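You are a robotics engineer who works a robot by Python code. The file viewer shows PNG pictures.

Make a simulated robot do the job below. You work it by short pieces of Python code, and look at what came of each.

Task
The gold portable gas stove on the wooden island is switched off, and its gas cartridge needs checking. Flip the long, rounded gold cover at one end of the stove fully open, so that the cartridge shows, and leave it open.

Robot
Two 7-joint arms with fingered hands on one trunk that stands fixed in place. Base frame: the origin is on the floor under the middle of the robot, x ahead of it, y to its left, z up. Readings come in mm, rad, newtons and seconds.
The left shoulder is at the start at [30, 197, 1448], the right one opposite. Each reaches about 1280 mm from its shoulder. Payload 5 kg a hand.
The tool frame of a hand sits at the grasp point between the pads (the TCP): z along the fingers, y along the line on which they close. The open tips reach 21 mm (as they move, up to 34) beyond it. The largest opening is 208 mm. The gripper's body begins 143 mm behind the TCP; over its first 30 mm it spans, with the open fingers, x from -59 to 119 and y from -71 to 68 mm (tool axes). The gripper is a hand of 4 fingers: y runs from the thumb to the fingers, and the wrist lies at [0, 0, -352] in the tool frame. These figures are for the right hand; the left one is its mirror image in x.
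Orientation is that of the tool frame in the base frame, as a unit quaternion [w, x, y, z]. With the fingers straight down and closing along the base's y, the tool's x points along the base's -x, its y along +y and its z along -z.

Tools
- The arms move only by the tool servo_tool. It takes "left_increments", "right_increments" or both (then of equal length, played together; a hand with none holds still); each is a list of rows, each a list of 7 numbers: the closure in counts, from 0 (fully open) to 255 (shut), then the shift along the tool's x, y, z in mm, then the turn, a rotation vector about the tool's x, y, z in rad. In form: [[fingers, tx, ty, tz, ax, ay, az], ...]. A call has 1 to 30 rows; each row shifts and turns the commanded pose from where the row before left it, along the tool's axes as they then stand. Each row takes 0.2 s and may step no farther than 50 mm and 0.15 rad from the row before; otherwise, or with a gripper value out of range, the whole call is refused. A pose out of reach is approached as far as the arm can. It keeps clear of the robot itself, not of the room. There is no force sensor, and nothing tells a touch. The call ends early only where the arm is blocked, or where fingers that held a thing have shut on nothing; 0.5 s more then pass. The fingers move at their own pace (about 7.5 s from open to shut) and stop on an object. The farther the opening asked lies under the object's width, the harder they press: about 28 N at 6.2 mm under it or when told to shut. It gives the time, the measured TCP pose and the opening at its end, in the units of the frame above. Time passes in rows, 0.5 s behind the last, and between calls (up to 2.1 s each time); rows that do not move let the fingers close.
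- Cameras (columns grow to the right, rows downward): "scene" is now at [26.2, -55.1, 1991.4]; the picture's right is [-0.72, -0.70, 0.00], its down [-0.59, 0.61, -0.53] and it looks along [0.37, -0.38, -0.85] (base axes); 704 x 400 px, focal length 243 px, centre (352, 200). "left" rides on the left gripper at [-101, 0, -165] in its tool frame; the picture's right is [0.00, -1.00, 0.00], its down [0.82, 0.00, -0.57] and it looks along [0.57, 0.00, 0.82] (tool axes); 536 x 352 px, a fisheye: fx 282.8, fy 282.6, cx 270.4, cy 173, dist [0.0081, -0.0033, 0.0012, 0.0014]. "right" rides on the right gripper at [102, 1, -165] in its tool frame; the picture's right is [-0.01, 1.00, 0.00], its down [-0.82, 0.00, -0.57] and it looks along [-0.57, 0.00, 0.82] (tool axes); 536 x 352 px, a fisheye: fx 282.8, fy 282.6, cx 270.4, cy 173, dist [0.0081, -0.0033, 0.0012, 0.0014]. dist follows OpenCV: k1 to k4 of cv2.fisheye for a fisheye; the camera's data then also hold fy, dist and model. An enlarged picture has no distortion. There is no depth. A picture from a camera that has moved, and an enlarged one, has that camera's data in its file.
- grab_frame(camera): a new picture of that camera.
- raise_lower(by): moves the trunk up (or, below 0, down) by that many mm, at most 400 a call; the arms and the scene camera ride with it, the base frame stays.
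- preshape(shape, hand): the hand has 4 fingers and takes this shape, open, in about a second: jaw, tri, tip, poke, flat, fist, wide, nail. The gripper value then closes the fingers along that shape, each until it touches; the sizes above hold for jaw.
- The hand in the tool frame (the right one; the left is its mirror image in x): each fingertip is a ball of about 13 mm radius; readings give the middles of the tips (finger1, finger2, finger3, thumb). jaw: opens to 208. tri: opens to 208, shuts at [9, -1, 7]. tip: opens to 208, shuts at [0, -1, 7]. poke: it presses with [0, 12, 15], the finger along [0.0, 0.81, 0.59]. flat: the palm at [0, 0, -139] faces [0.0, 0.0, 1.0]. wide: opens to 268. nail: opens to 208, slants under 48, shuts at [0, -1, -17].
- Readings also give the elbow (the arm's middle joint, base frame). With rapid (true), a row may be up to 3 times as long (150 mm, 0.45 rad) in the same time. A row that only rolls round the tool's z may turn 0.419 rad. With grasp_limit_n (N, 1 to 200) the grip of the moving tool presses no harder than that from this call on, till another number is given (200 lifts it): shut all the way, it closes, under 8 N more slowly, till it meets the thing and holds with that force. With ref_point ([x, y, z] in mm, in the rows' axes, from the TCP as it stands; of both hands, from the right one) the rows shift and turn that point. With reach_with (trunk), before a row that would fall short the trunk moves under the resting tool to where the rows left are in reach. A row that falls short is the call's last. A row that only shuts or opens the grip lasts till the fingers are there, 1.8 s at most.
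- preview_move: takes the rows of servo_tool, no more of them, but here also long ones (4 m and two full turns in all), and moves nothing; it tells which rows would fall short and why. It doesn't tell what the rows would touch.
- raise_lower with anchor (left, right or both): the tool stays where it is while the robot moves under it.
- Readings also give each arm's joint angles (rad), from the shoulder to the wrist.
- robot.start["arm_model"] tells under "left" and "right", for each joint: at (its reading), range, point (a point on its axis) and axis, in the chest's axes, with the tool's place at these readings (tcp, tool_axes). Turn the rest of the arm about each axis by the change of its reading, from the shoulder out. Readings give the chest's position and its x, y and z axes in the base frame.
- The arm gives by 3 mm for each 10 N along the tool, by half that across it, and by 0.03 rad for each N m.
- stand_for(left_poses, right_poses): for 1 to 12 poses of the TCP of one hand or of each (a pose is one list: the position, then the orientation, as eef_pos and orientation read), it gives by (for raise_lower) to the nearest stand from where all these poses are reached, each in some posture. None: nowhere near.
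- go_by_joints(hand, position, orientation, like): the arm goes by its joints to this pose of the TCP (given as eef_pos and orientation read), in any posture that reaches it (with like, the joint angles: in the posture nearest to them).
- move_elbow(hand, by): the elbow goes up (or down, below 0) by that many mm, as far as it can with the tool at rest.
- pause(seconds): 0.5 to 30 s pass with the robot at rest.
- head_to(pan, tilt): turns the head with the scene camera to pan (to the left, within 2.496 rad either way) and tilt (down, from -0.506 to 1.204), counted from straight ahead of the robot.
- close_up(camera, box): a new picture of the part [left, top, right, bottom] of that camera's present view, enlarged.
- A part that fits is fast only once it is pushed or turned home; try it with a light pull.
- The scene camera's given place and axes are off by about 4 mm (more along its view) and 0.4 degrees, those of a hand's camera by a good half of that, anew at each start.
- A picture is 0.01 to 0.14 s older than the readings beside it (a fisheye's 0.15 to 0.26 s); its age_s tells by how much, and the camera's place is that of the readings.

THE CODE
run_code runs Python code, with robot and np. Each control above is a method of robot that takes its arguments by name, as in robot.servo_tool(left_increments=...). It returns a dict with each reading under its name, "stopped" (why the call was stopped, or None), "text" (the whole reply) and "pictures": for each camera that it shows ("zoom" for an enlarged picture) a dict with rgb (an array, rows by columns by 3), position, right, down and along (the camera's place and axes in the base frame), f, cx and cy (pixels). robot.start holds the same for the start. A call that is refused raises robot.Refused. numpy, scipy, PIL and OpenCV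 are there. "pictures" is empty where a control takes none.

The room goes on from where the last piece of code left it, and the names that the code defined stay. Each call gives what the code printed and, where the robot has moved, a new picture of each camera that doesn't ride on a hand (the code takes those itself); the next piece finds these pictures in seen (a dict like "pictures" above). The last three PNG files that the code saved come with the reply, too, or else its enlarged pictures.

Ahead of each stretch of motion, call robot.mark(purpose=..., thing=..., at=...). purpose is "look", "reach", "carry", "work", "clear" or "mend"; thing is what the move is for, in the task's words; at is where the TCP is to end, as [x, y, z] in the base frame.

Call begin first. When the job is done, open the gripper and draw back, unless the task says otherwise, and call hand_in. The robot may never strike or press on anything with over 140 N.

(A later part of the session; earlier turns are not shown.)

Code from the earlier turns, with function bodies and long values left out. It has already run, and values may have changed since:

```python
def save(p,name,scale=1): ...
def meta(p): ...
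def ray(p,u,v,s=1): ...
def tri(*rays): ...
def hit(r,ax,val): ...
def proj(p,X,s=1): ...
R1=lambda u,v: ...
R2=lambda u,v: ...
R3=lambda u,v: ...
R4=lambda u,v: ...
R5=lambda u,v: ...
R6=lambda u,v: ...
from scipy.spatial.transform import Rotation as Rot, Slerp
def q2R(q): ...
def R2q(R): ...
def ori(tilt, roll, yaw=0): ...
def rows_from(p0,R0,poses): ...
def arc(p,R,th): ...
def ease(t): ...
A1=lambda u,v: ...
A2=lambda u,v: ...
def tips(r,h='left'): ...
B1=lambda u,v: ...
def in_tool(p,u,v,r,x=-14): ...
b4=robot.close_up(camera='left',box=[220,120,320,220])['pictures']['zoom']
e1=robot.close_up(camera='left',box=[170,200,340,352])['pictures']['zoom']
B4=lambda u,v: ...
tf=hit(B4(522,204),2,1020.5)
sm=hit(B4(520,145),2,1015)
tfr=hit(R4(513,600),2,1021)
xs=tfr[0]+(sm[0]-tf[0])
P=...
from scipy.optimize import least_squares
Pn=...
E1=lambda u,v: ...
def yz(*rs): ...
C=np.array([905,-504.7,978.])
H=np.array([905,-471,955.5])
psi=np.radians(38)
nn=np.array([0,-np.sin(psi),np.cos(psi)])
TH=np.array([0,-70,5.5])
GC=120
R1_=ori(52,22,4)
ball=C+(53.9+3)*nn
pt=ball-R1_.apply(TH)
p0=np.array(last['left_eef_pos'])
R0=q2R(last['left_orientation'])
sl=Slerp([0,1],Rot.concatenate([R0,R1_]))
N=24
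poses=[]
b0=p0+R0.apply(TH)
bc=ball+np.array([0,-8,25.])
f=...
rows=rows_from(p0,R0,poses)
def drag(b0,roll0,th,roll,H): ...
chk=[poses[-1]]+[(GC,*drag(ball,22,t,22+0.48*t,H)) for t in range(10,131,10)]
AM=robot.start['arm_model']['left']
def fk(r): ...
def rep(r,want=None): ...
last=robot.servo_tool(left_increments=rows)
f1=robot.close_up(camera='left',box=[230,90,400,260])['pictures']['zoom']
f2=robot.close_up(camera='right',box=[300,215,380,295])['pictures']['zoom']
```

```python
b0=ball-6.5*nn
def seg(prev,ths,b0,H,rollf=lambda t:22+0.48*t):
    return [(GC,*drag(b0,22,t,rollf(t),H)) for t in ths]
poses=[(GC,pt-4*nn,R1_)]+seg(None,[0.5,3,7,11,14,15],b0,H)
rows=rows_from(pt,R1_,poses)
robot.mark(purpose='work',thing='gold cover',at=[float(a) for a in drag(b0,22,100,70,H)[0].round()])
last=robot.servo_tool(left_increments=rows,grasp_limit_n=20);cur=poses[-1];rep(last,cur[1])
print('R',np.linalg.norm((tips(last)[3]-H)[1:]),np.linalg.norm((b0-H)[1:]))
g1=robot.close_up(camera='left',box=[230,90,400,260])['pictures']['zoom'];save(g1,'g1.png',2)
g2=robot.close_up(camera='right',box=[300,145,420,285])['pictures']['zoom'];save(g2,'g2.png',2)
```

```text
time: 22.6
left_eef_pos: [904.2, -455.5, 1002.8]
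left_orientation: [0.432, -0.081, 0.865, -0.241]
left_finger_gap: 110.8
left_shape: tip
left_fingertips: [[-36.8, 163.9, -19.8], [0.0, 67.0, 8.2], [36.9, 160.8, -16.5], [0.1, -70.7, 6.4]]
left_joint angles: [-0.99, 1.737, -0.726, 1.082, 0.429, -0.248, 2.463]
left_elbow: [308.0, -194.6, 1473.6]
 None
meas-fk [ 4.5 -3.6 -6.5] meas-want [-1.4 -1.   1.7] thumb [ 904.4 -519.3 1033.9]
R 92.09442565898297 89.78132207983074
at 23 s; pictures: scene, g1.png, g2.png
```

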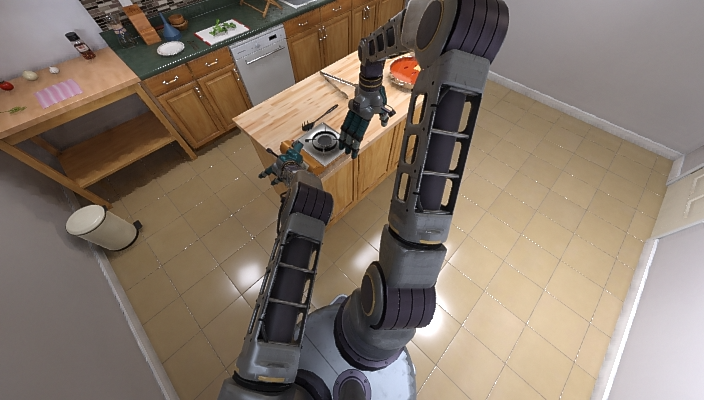

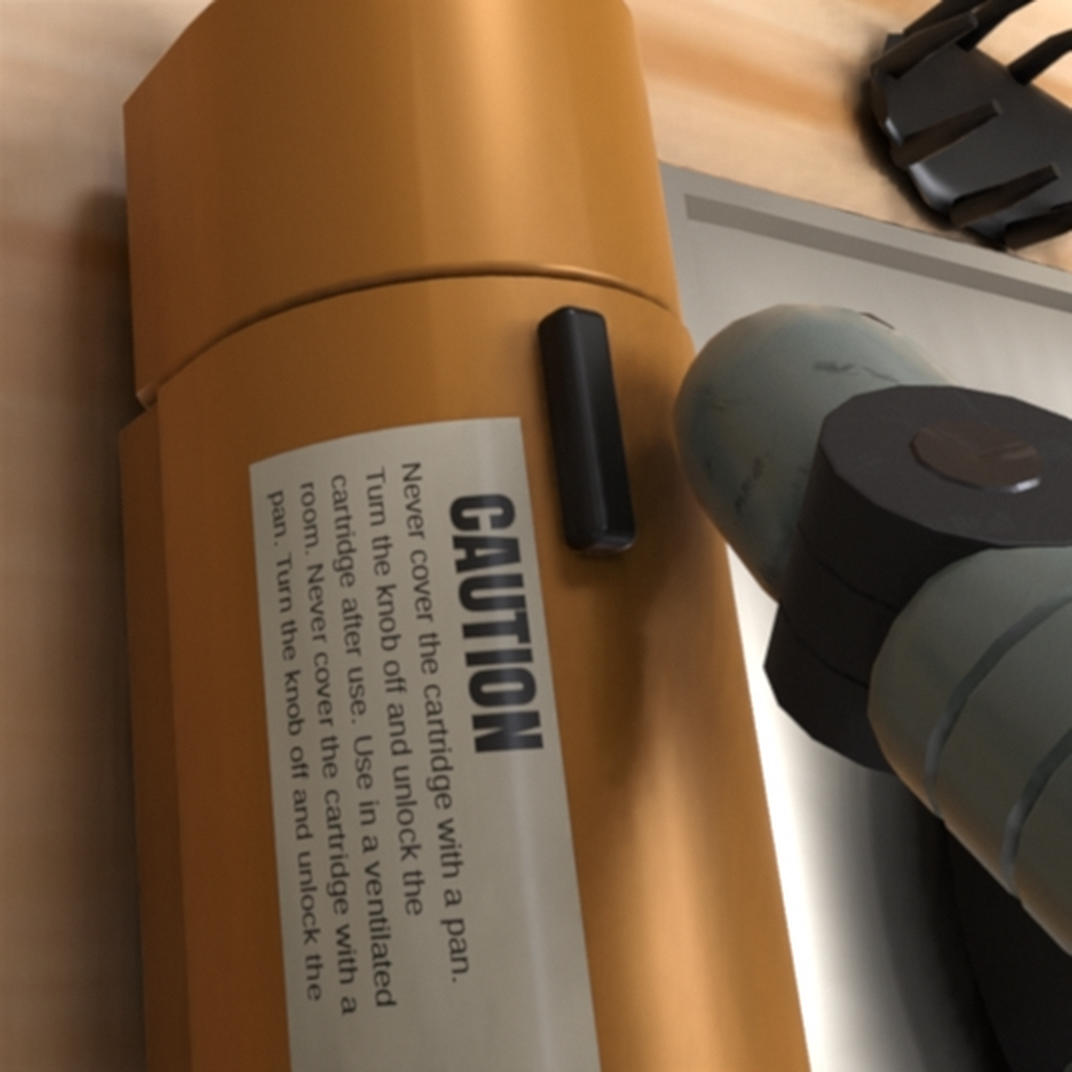

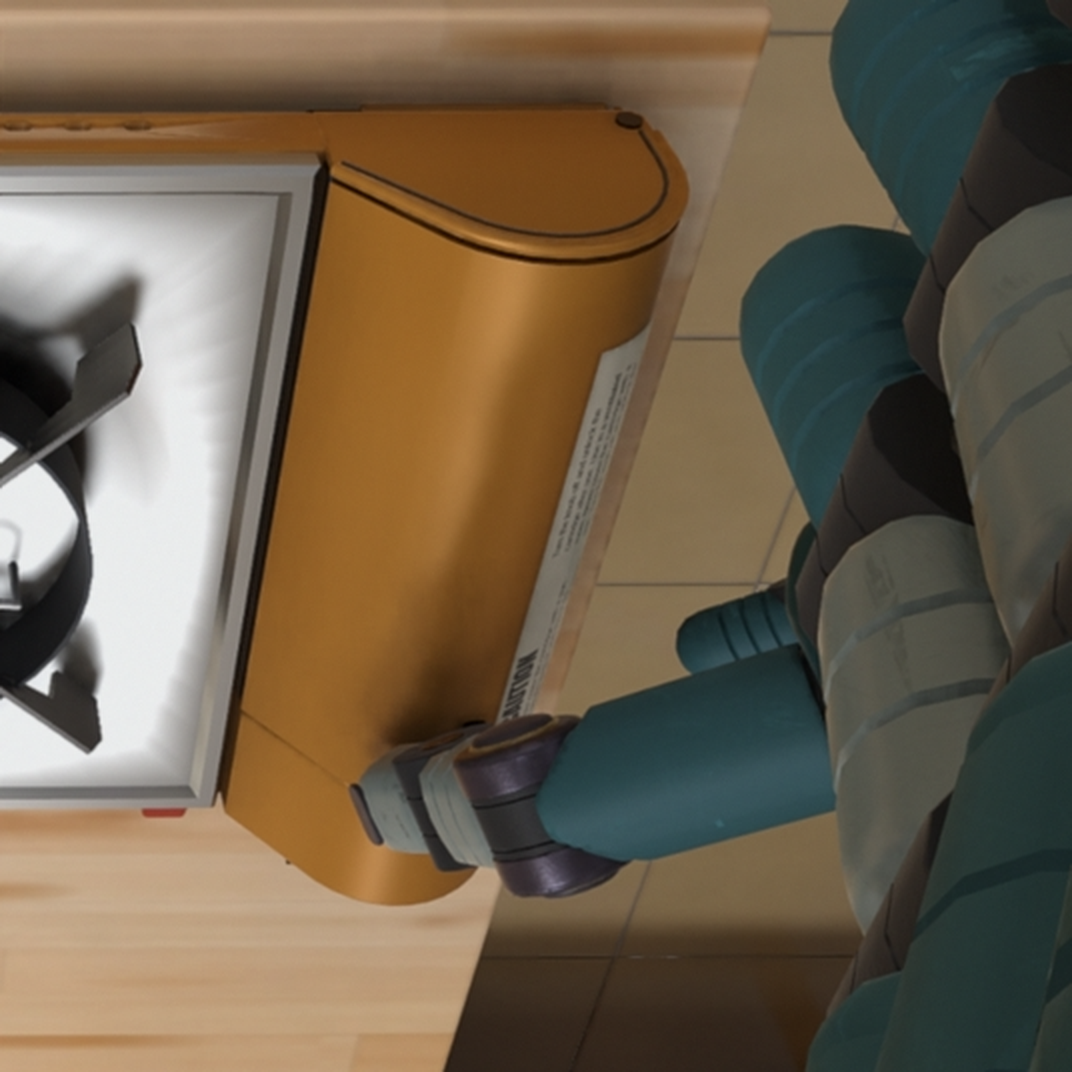

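```python
Rc=cur[2]
def at_ball(y,z,R,x=905): return (GC,np.array([x,y,z])-R.apply(TH),R)
print((cur[1]+Rc.apply(TH)).round(1))
poses=[at_ball(-513,1030.5,Rc),at_ball(-508.5,1029,Rc),at_ball(-504.5,1027.5,Rc)]
rows=rows_from(cur[1],cur[2],poses)
last=robot.servo_tool(left_increments=rows);cur=poses[-1];rep(last,cur[1])
h1=robot.close_up(camera='left',box=[230,90,400,260])['pictures']['zoom'];save(h1,'h1.png',2)
h2=robot.close_up(camera='right',box=[300,145,420,285])['pictures']['zoom'];save(h2,'h2.png',2)
```

```text
[ 905.  -517.4 1032.3]
time: 23.7
left_eef_pos: [904.1, -443.0, 999.7]
left_orientation: [0.433, -0.081, 0.864, -0.244]
left_finger_gap: 112.4
left_shape: tip
left_fingertips: [[-36.8, 163.9, -19.8], [0.0, 67.0, 8.2], [36.9, 160.8, -16.5], [-0.2, -73.2, 6.1]]
left_joint angles: [-0.97, 1.716, -0.693, 1.117, 0.394, -0.29, 2.459]
left_elbow: [318.7, -189.2, 1475.3]
 None
meas-fk [ 4.3 -3.3 -7. ] meas-want [-1.5 -1.4  3.5] thumb [ 903.8 -508.6 1032.8]
at 24 s; pictures: scene, h1.png, h2.png
```

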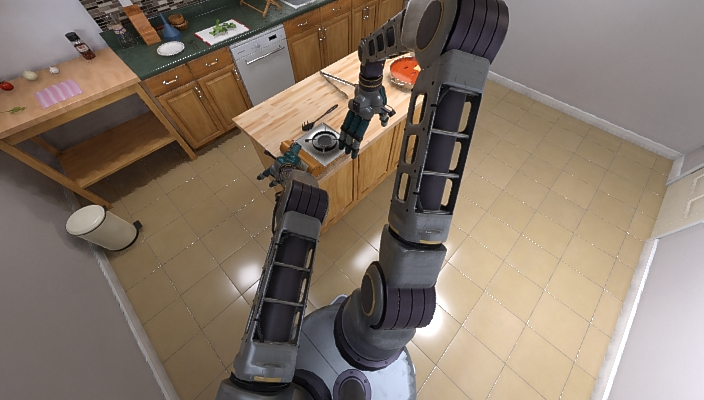

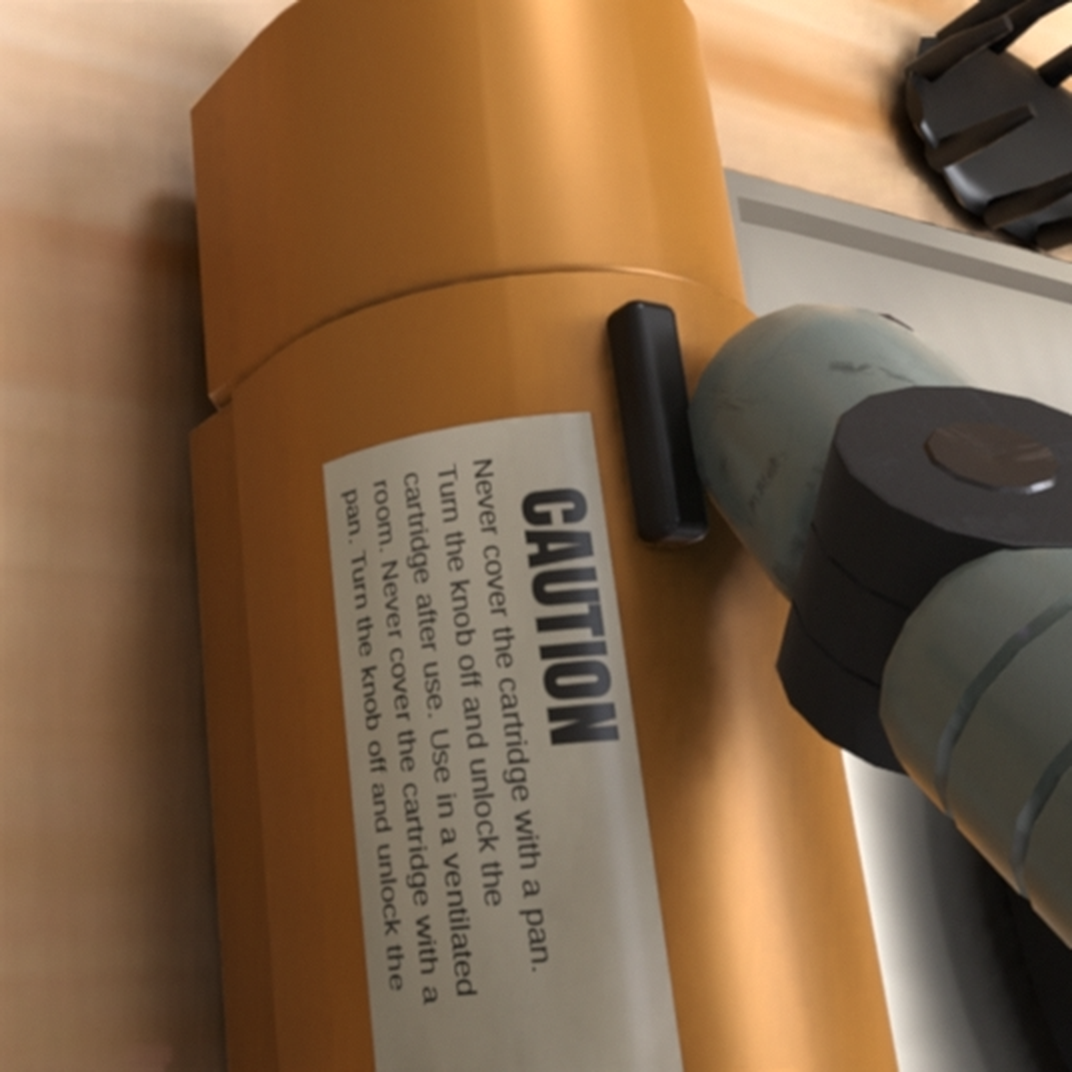

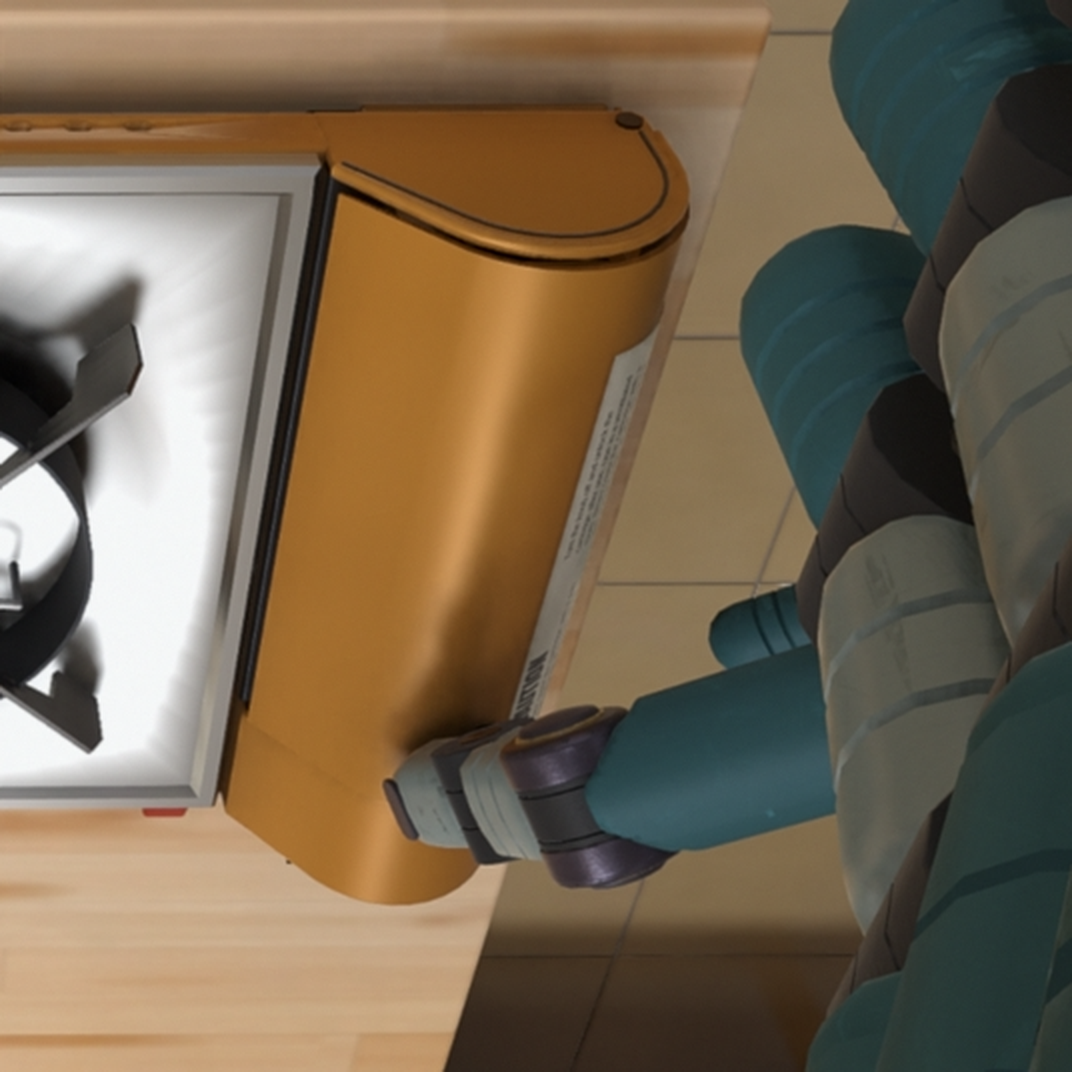

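```python
bs=np.array([905,-504.5,1027.5]);roll_s=22+0.48*15
ang0=np.degrees(np.arctan2(bs[1]-H[1],bs[2]-H[2]));Rs=np.linalg.norm((bs-H)[1:]);print(ang0,Rs)
def polar(t,Rr,roll):
    a=np.radians(ang0+t);return at_ball(H[1]+Rr*np.sin(a),H[2]+Rr*np.cos(a),ori(52,roll,4))
poses=[polar(t,Rs+0.5*t/40,roll_s+0.6*t) for t in [1.5,4.5,8.5,13,18,23,28,33,37,40]]
rows=rows_from(cur[1],cur[2],poses)
last=robot.servo_tool(left_increments=rows);cur=poses[-1];rep(last,cur[1])
def pol(X): return round(float(np.degrees(np.arctan2(X[1]-H[1],X[2]-H[2]))),1),round(float(np.linalg.norm((X-H)[1:])),1)
print('thumb polar',pol(tips(last)[3]),'cmd',pol(cur[1]+cur[2].apply(TH)))
i1=robot.close_up(camera='left',box=[230,90,400,260])['pictures']['zoom'];save(i1,'i1.png',2)
i2=robot.close_up(camera='right',box=[300,145,420,285])['pictures']['zoom'];save(i2,'i2.png',2)
```

```text
-24.95151224419681 79.41190087134295
time: 26.3
left_eef_pos: [905.8, -405.4, 986.3]
left_orientation: [0.407, -0.171, 0.791, -0.424]
left_finger_gap: 109.5
left_shape: tip
left_fingertips: [[-36.8, 163.9, -19.8], [0.0, 67.0, 8.2], [36.9, 160.8, -16.5], [0.3, -70.5, 5.9]]
left_joint angles: [-0.628, 1.637, -0.302, 1.229, 0.023, -0.777, 2.599]
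left_elbow: [421.0, -80.4, 1466.9]
 None
meas-fk [ 4.8 -4.  -3. ] meas-want [0.2 0.1 7.8] thumb [ 905.  -449.8 1041.4]
thumb polar (13.9, 88.5) cmd (15.0, 79.9)
at 26 s; pictures: scene, i1.png, i2.png
```

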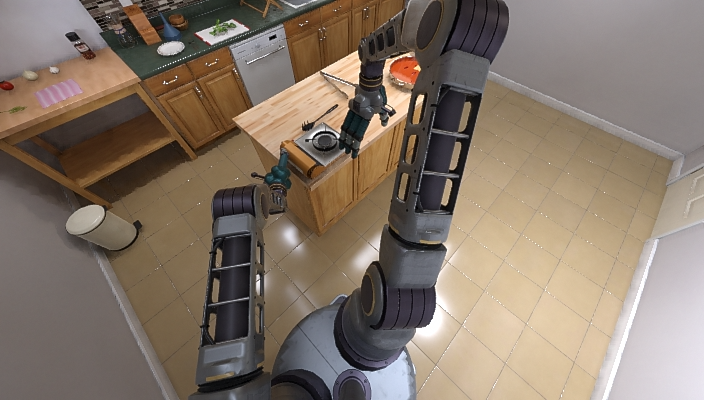

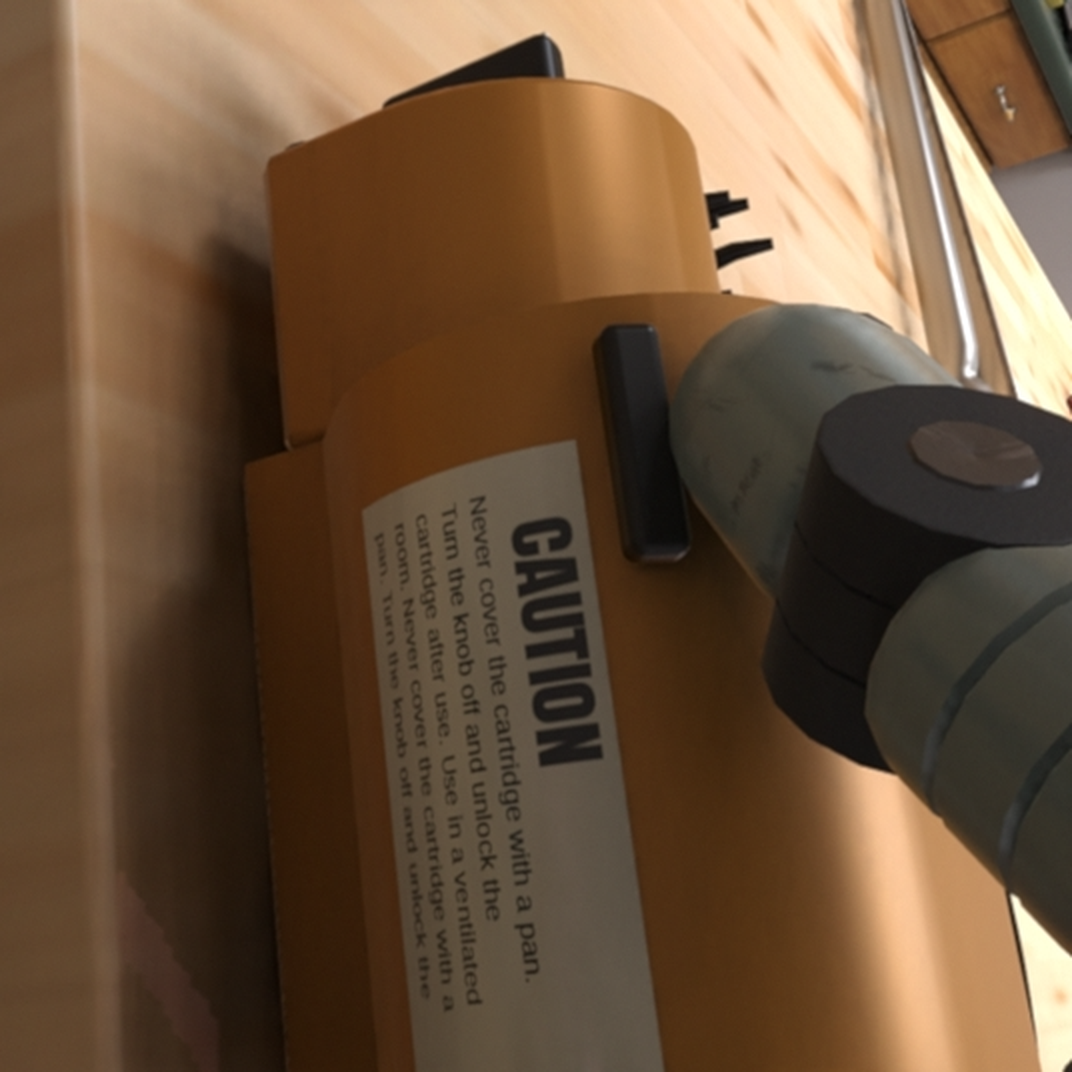

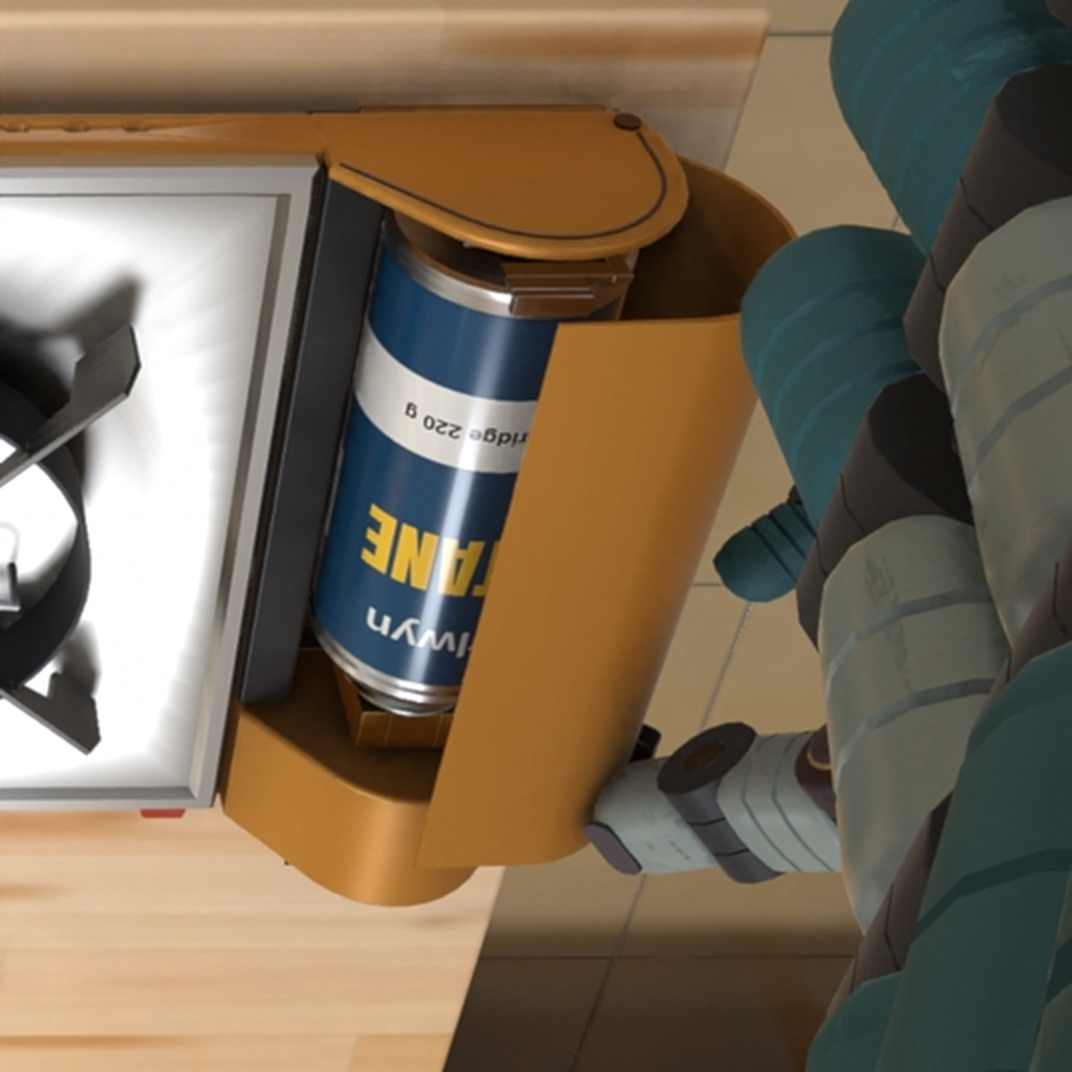

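```python
I2=lambda u,v:ray(i2,u,v,2);G2=lambda u,v:ray(g2,u,v,2)
def rot2(t): t=np.radians(t);return np.array([[np.cos(t),np.sin(t)],[-np.sin(t),np.cos(t)]])
for x,a0,a1_,b0_,b1_ in [(721,(331,183),(430,229),(556,323),(700,319)),(930,(242,711),(320,766),(415,866),(520,865))]:
    A0,A1_=hit(G2(*a0),0,x)[1:],hit(G2(*a1_),0,x)[1:];B0,B1_=hit(I2(*b0_),0,x)[1:],hit(I2(*b1_),0,x)[1:]
    an=lambda d:np.degrees(np.arctan2(d[1],d[0]))
    t=an(A1_-A0)-an(B1_-B0);print(A0,B0,an(A1_-A0),an(B1_-B0),t)
    for tt in (t,42,43.5,45):
        Q=rot2(tt);print('  ',tt,'hinge',np.linalg.solve(np.eye(2)-Q,B0-Q@A0).round(1))
print(hit(I2(627,121),0,716),hit(G2(628,121),0,716))
```

```text
[-556.2  979.5] [-514.6 1040.2] 45.40634623330897 -2.1271511128507283 47.5334973461597
   47.5334973461597 hinge [-466.5  962.6]
   42 hinge [-456.3  955.7]
   43.5 hinge [-459.3  957.7]
   45 hinge [-462.1  959.6]
[-556.5  981. ] [-514.  1041.1] 46.583811570861855 -0.35921648155015096 46.943028052412004
   46.943028052412004 hinge [-466.   962.1]
   42 hinge [-457.   955.7]
   43.5 hinge [-459.9  957.8]
   45 hinge [-462.7  959.7]
[ 716.  -470.6  957.6] [ 716.  -470.6  957.3]
at 26 s; pictures: none, as the robot has not moved
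```

```python
H=np.array([905,-467,962.])
a_s,R_s=pol(cur[1]+cur[2].apply(TH));roll_c=roll_s+24;print(a_s,R_s,roll_c)
def polar2(a,Rr,roll):
    a=np.radians(a);return at_ball(H[1]+Rr*np.sin(a),H[2]+Rr*np.cos(a),ori(52,roll,4))
poses=[polar2(a_s+t,R_s+(77-R_s)*min(1,t/30),roll_c+0.5*t) for t in [1.5,4.5,8.5,13,18,23,28,33,37,40,42]]
rows=rows_from(cur[1],cur[2],poses)
pv=robot.preview_move(left_increments=rows);print(pv['text'])
if 'fall short' not in pv['text']:
    robot.mark(purpose='work',thing='gold cover',at=[float(a) for a in poses[-1][1].round()])
    last=robot.servo_tool(left_increments=rows);cur=poses[-1];rep(last,cur[1])
    print('thumb polar',pol(tips(last)[3]),'cmd',pol(cur[1]+cur[2].apply(TH)))
    j1=robot.close_up(camera='left',box=[230,90,400,260])['pictures']['zoom'];save(j1,'j1.png',2)
    j2=robot.close_up(camera='right',box=[300,145,420,285])['pictures']['zoom'];save(j2,'j2.png',2)
    j3=robot.close_up(camera='scene',box=[270,130,335,190])['pictures']['zoom'];save(j3,'j3.png',2)
```

```text
13.3 72.6 53.2
every row is in reach
left fingertips at the last pose, as now bent (base frame): [[924.0, -298.0, 794.0], [917.0, -369.0, 874.0], [880.0, -355.0, 778.0], [904.0, -404.0, 1007.0]]
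time: 28.9
left_eef_pos: [906.0, -378.8, 943.7]
left_orientation: [0.368, -0.242, 0.701, -0.561]
left_finger_gap: 109.3
left_shape: tip
left_fingertips: [[-36.8, 163.9, -19.8], [0.0, 67.0, 8.2], [36.9, 160.8, -16.5], [0.3, -70.5, 5.9]]
left_joint angles: [-0.312, 1.791, -0.033, 1.07, -0.33, -1.011, 2.731]
left_elbow: [466.1, 18.3, 1358.3]
 None
meas-fk [ 3.  -4.2 -6.8] meas-want [0.4 2.5 4.4] thumb [ 905.3 -400.5 1011. ]
thumb polar (53.6, 82.6) cmd (55.3, 77.0)
at 29 s; pictures: scene, j1.png, j2.png, j3.png
```

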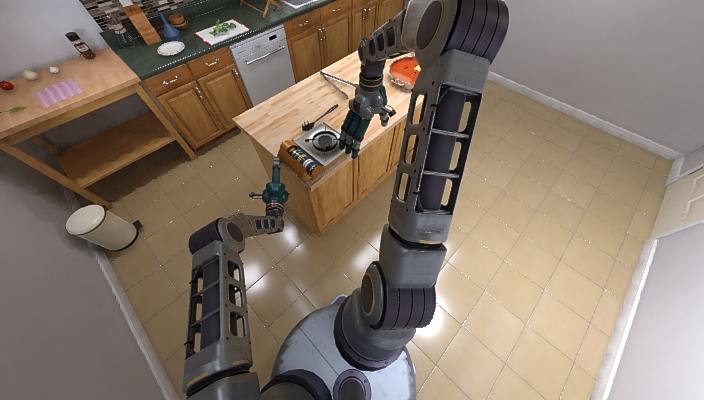

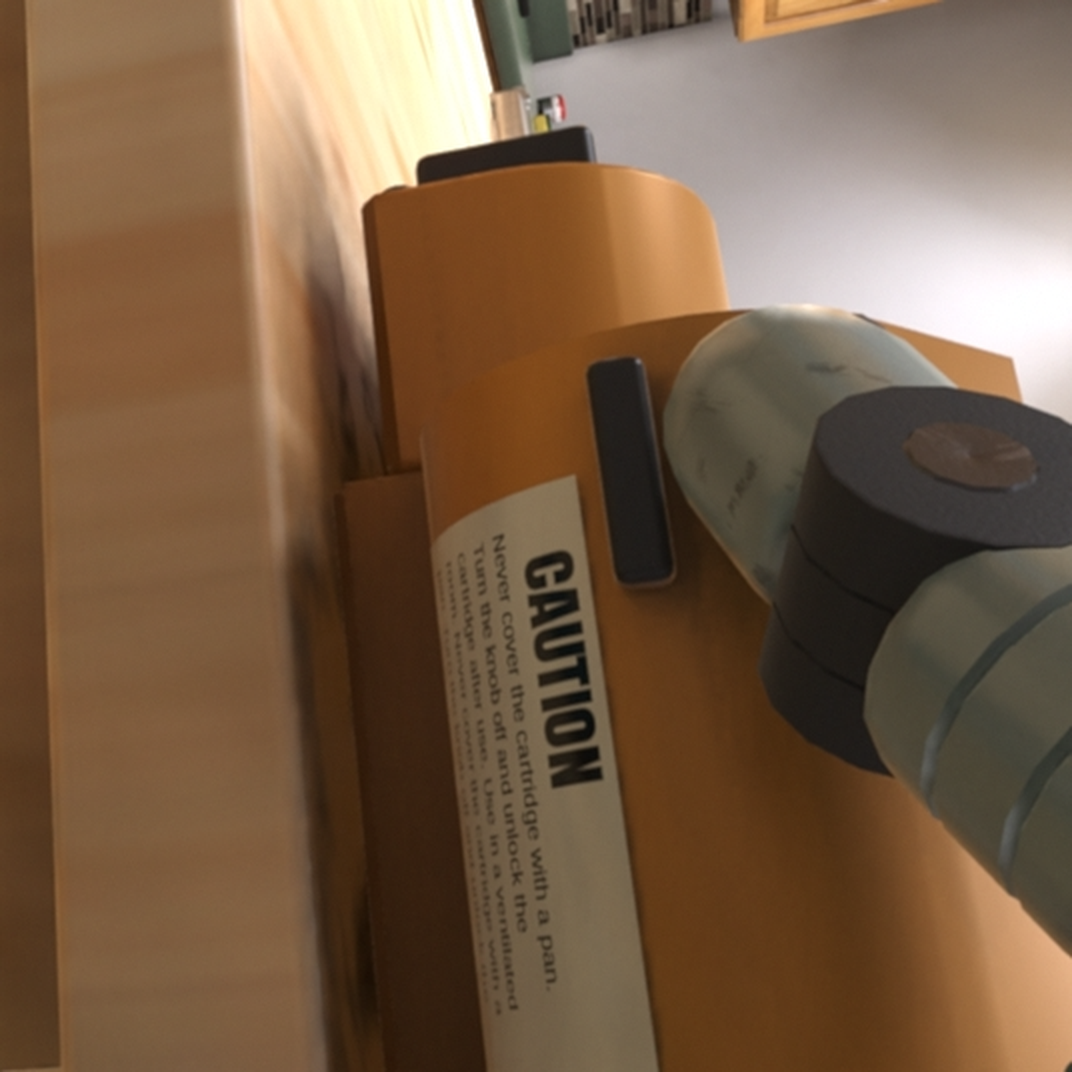

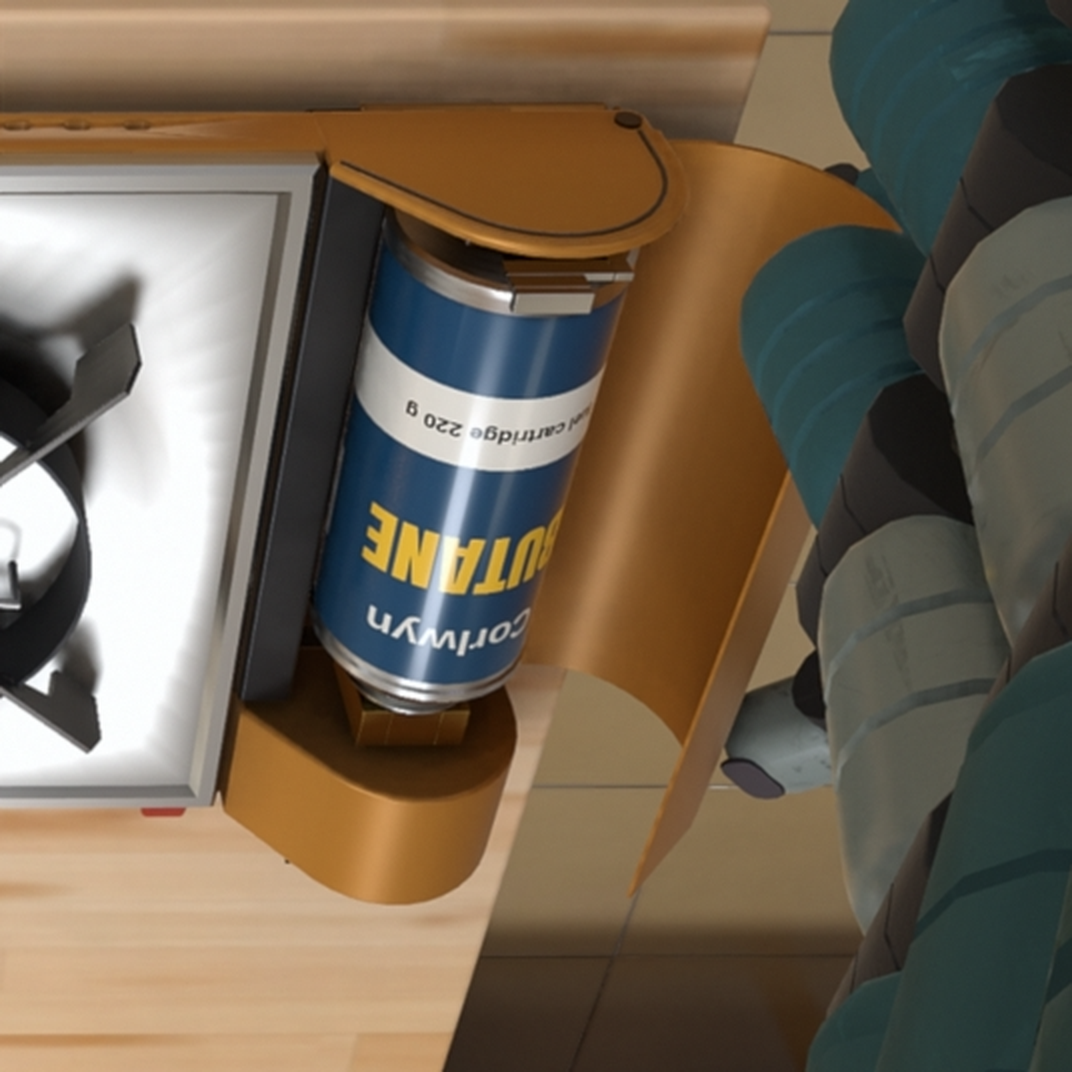

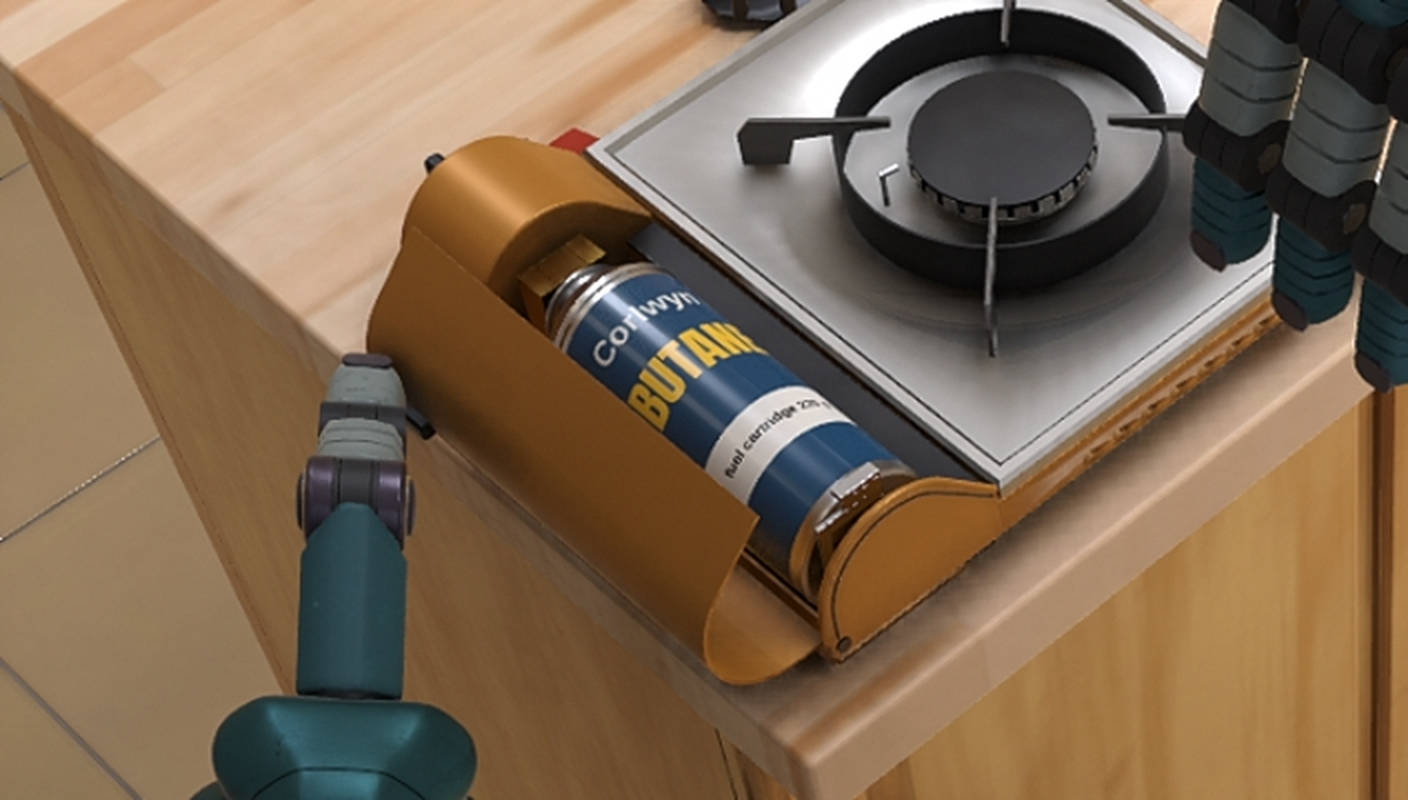

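```python
def cover_angle(p,u,v):
    X=hit(ray(p,u,v,2),0,930)[1:]-[-466.1,962.3];a0=np.degrees(np.arctan2(-556.5+466.1,981-962.3))
    return round(float(np.degrees(np.arctan2(*X))-a0),1),round(float(np.linalg.norm(X)),1)
print(cover_angle(i2,415,866),cover_angle(j2,632,896))
a_s,R_s=pol(cur[1]+cur[2].apply(TH));roll_c=roll_c+21
poses=[polar2(a_s+t,R_s+1.0*t/11,roll_c+0.6*t) for t in [1.5,4.5,7.5,10,11]]
rows=rows_from(cur[1],cur[2],poses)
pv=robot.preview_move(left_increments=rows);print(pv['text'])
if 'fall short' not in pv['text']:
    robot.mark(purpose='work',thing='gold cover',at=[float(a) for a in poses[-1][1].round()])
    last=robot.servo_tool(left_increments=rows);cur=poses[-1];rep(last,cur[1]);roll_c+=6.6
    print('thumb polar',pol(tips(last)[3]),'cmd',pol(cur[1]+cur[2].apply(TH)))
    k1=robot.close_up(camera='left',box=[230,90,400,260])['pictures']['zoom'];save(k1,'k1.png',2)
    k2=robot.close_up(camera='right',box=[300,145,420,285])['pictures']['zoom'];save(k2,'k2.png',2)
    k3=robot.close_up(camera='scene',box=[270,130,335,190])['pictures']['zoom'];save(k3,'k3.png',2)
```

```text
(47.0, 92.2) (87.4, 90.5)
every row is in reach
left fingertips at the last pose, as now bent (base frame): [[924.0, -315.0, 771.0], [917.0, -376.0, 858.0], [880.0, -374.0, 761.0], [905.0, -396.0, 994.0]]
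time: 30.9
left_eef_pos: [905.5, -382.2, 925.6]
left_orientation: [0.353, -0.26, 0.675, -0.594]
left_finger_gap: 109.8
left_shape: tip
left_fingertips: [[-36.8, 163.9, -19.8], [0.0, 67.0, 8.2], [36.9, 160.8, -16.5], [0.3, -70.5, 5.9]]
left_joint angles: [-0.243, 1.878, 0.045, 0.958, -0.44, -1.023, 2.784]
left_elbow: [459.7, 30.3, 1310.9]
 None
meas-fk [ 4.9 -0.8 -7.4] meas-want [-0.1 -1.2  0.9] thumb [ 905.1 -397.3  994.7]
thumb polar (64.8, 77.0) cmd (66.3, 78.0)
at 31 s; pictures: scene, k1.png, k2.png, k3.png
```

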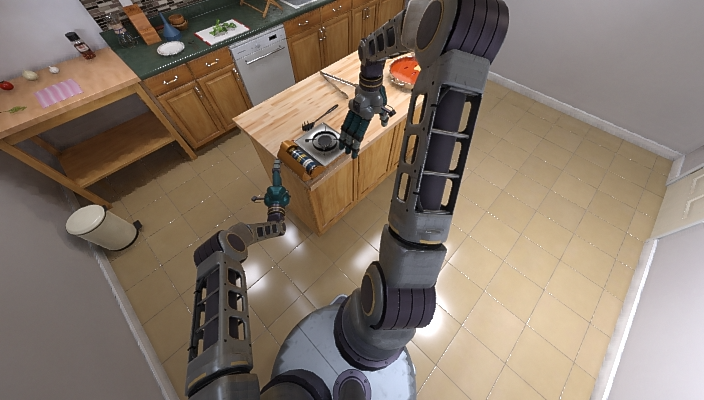

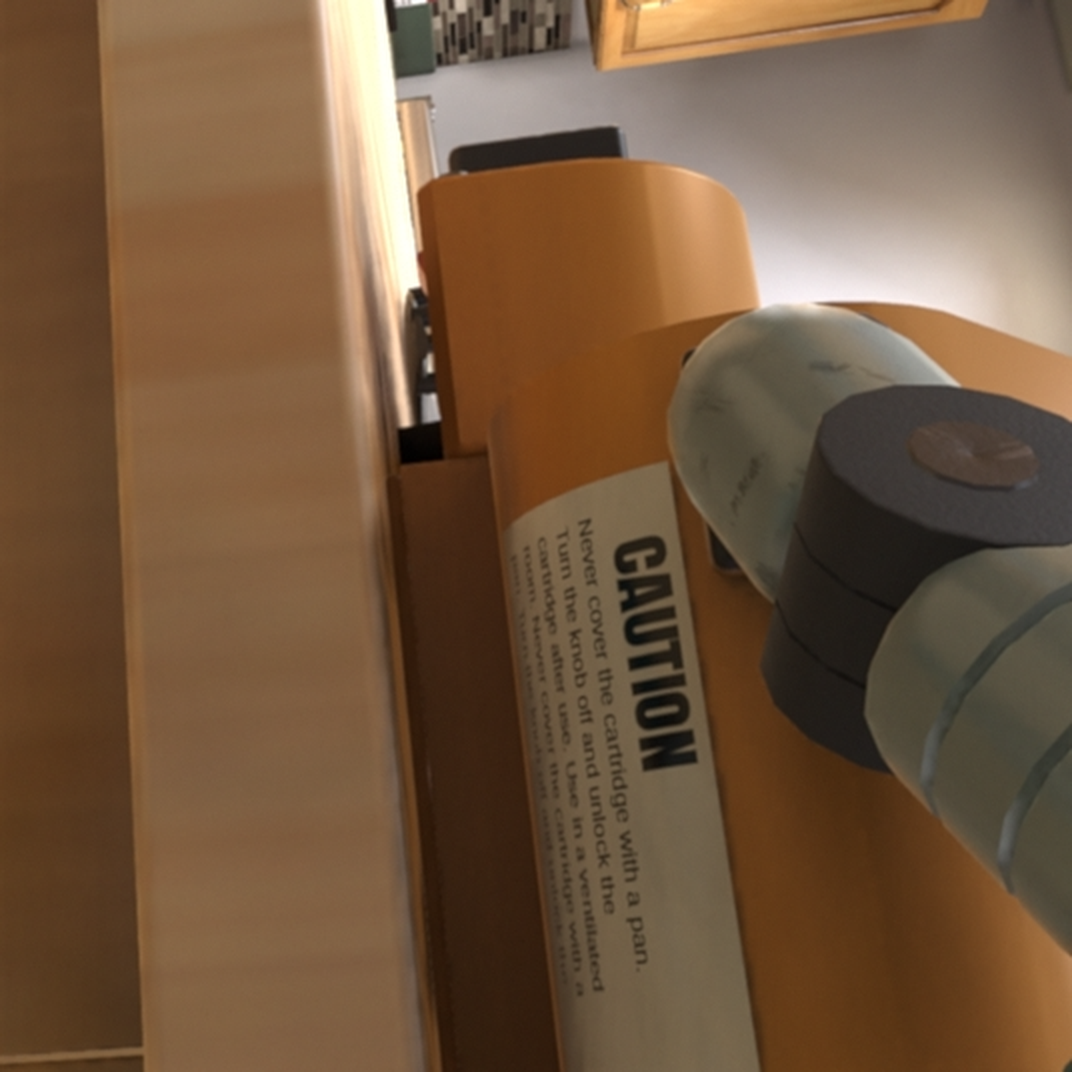

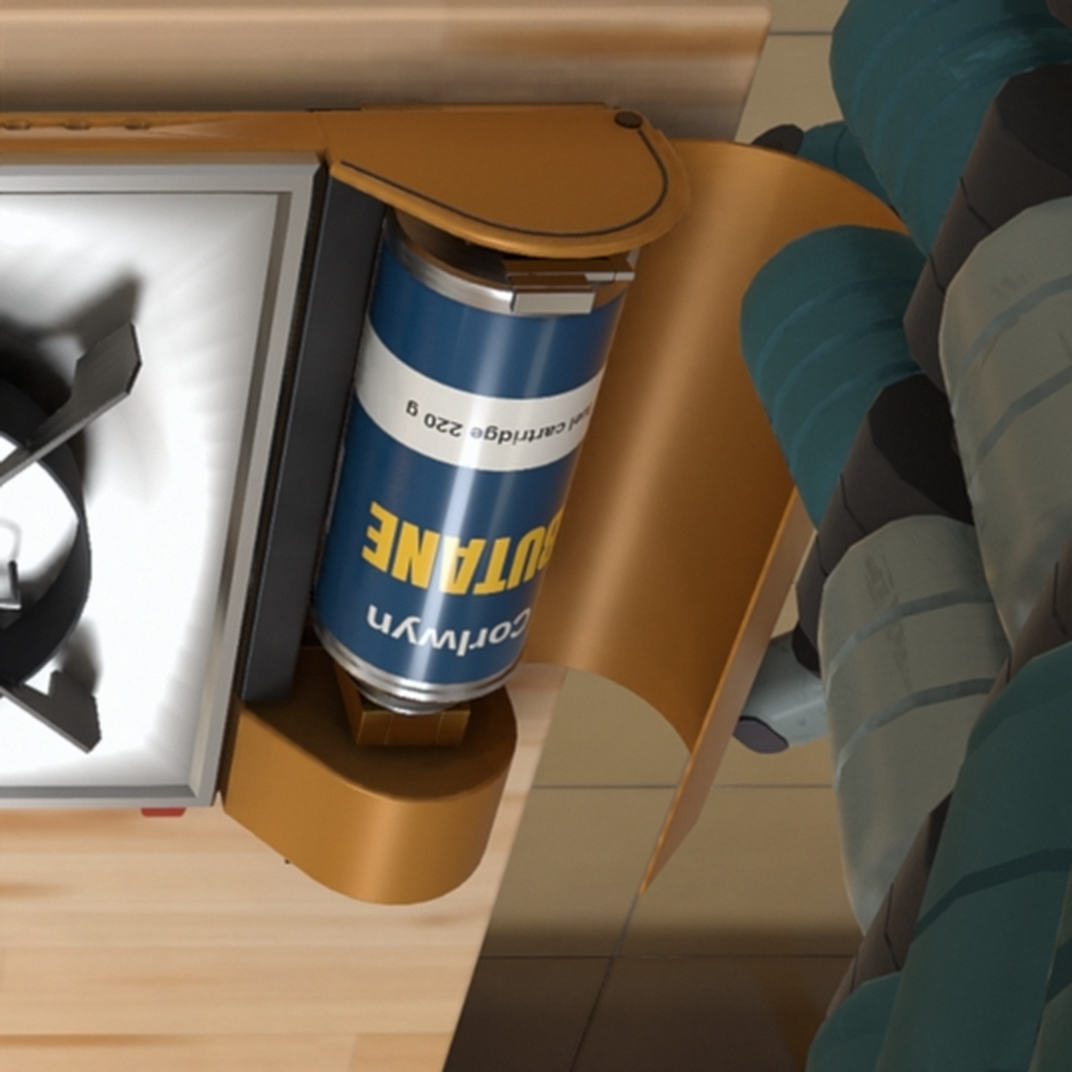

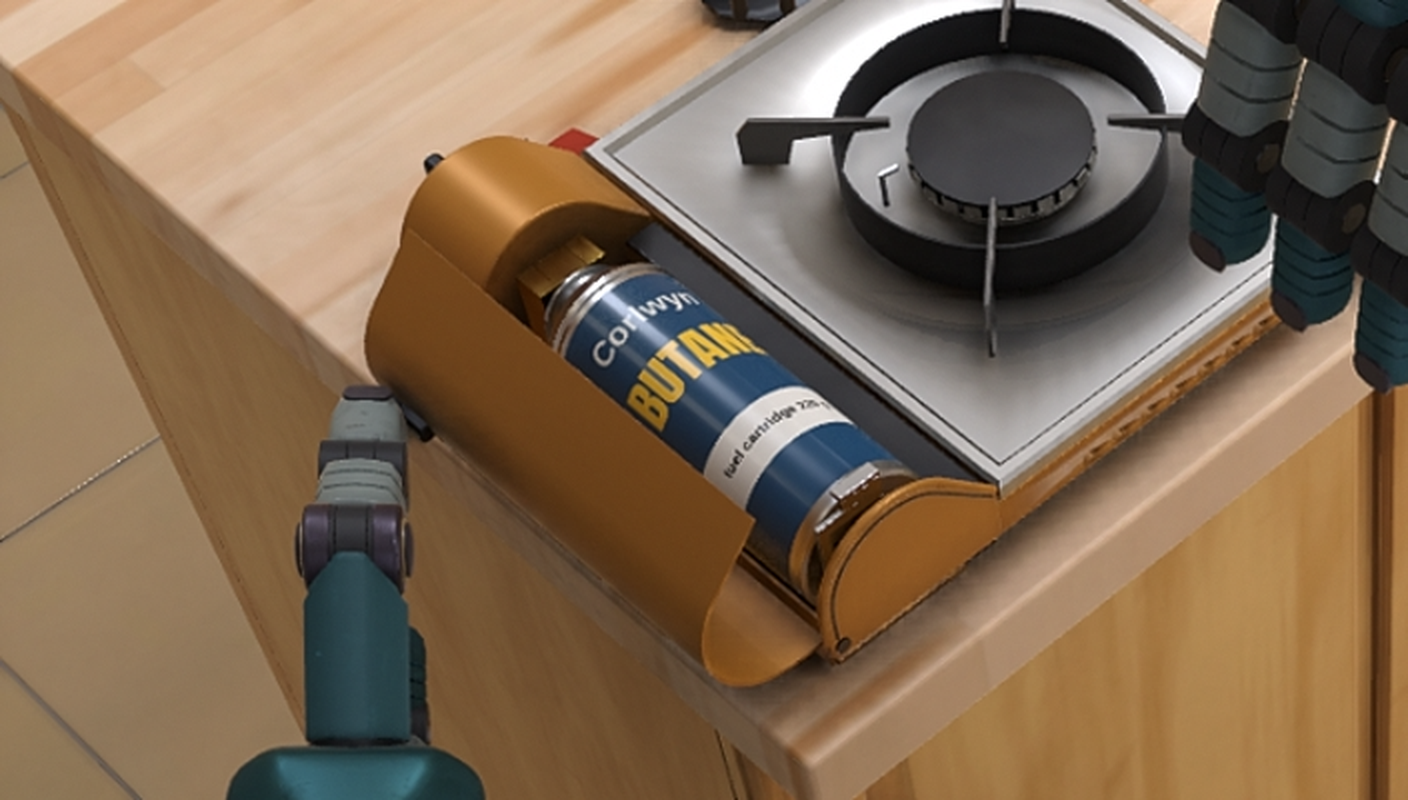

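```python
print(cover_angle(k2,642,894))
poses=[polar2(a,r,roll_c) for a,r in [(65,84),(61,88.5),(55,89),(52,85),(53,80),(56,76.5),(59,74.5),(59,74.5)]]
rows=rows_from(cur[1],cur[2],poses)
robot.mark(purpose='work',thing='gold cover',at=[float(a) for a in poses[-1][1].round()])
last=robot.servo_tool(left_increments=rows);cur=poses[-1];rep(last,cur[1])
print('thumb polar',pol(tips(last)[3]),'cmd',pol(cur[1]+cur[2].apply(TH)))
m1=robot.close_up(camera='left',box=[230,90,400,260])['pictures']['zoom'];save(m1,'m1.png',2)
m2=robot.close_up(camera='right',box=[300,145,420,285])['pictures']['zoom'];save(m2,'m2.png',2)
m3=robot.close_up(camera='scene',box=[270,130,335,190])['pictures']['zoom'];save(m3,'m3.png',2)
```

```text
(89.5, 90.4)
time: 33.0
left_eef_pos: [905.1, -387.4, 935.8]
left_orientation: [0.352, -0.264, 0.667, -0.601]
left_finger_gap: 112.6
left_shape: tip
left_fingertips: [[-36.8, 163.9, -19.8], [0.0, 67.0, 8.2], [36.9, 160.8, -16.5], [0.1, -73.9, 6.1]]
left_joint angles: [-0.243, 1.873, 0.066, 0.962, -0.442, -1.028, 2.78]
left_elbow: [460.8, 27.9, 1312.6]
 None
meas-fk [ 4.3 -1.6 -7.1] meas-want [-0.5  1.2  4.1] thumb [ 904.6 -401.4 1008.6]
thumb polar (54.6, 80.4) cmd (59.0, 74.5)
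at 33 s; pictures: scene, m1.png, m2.png, m3.png
```

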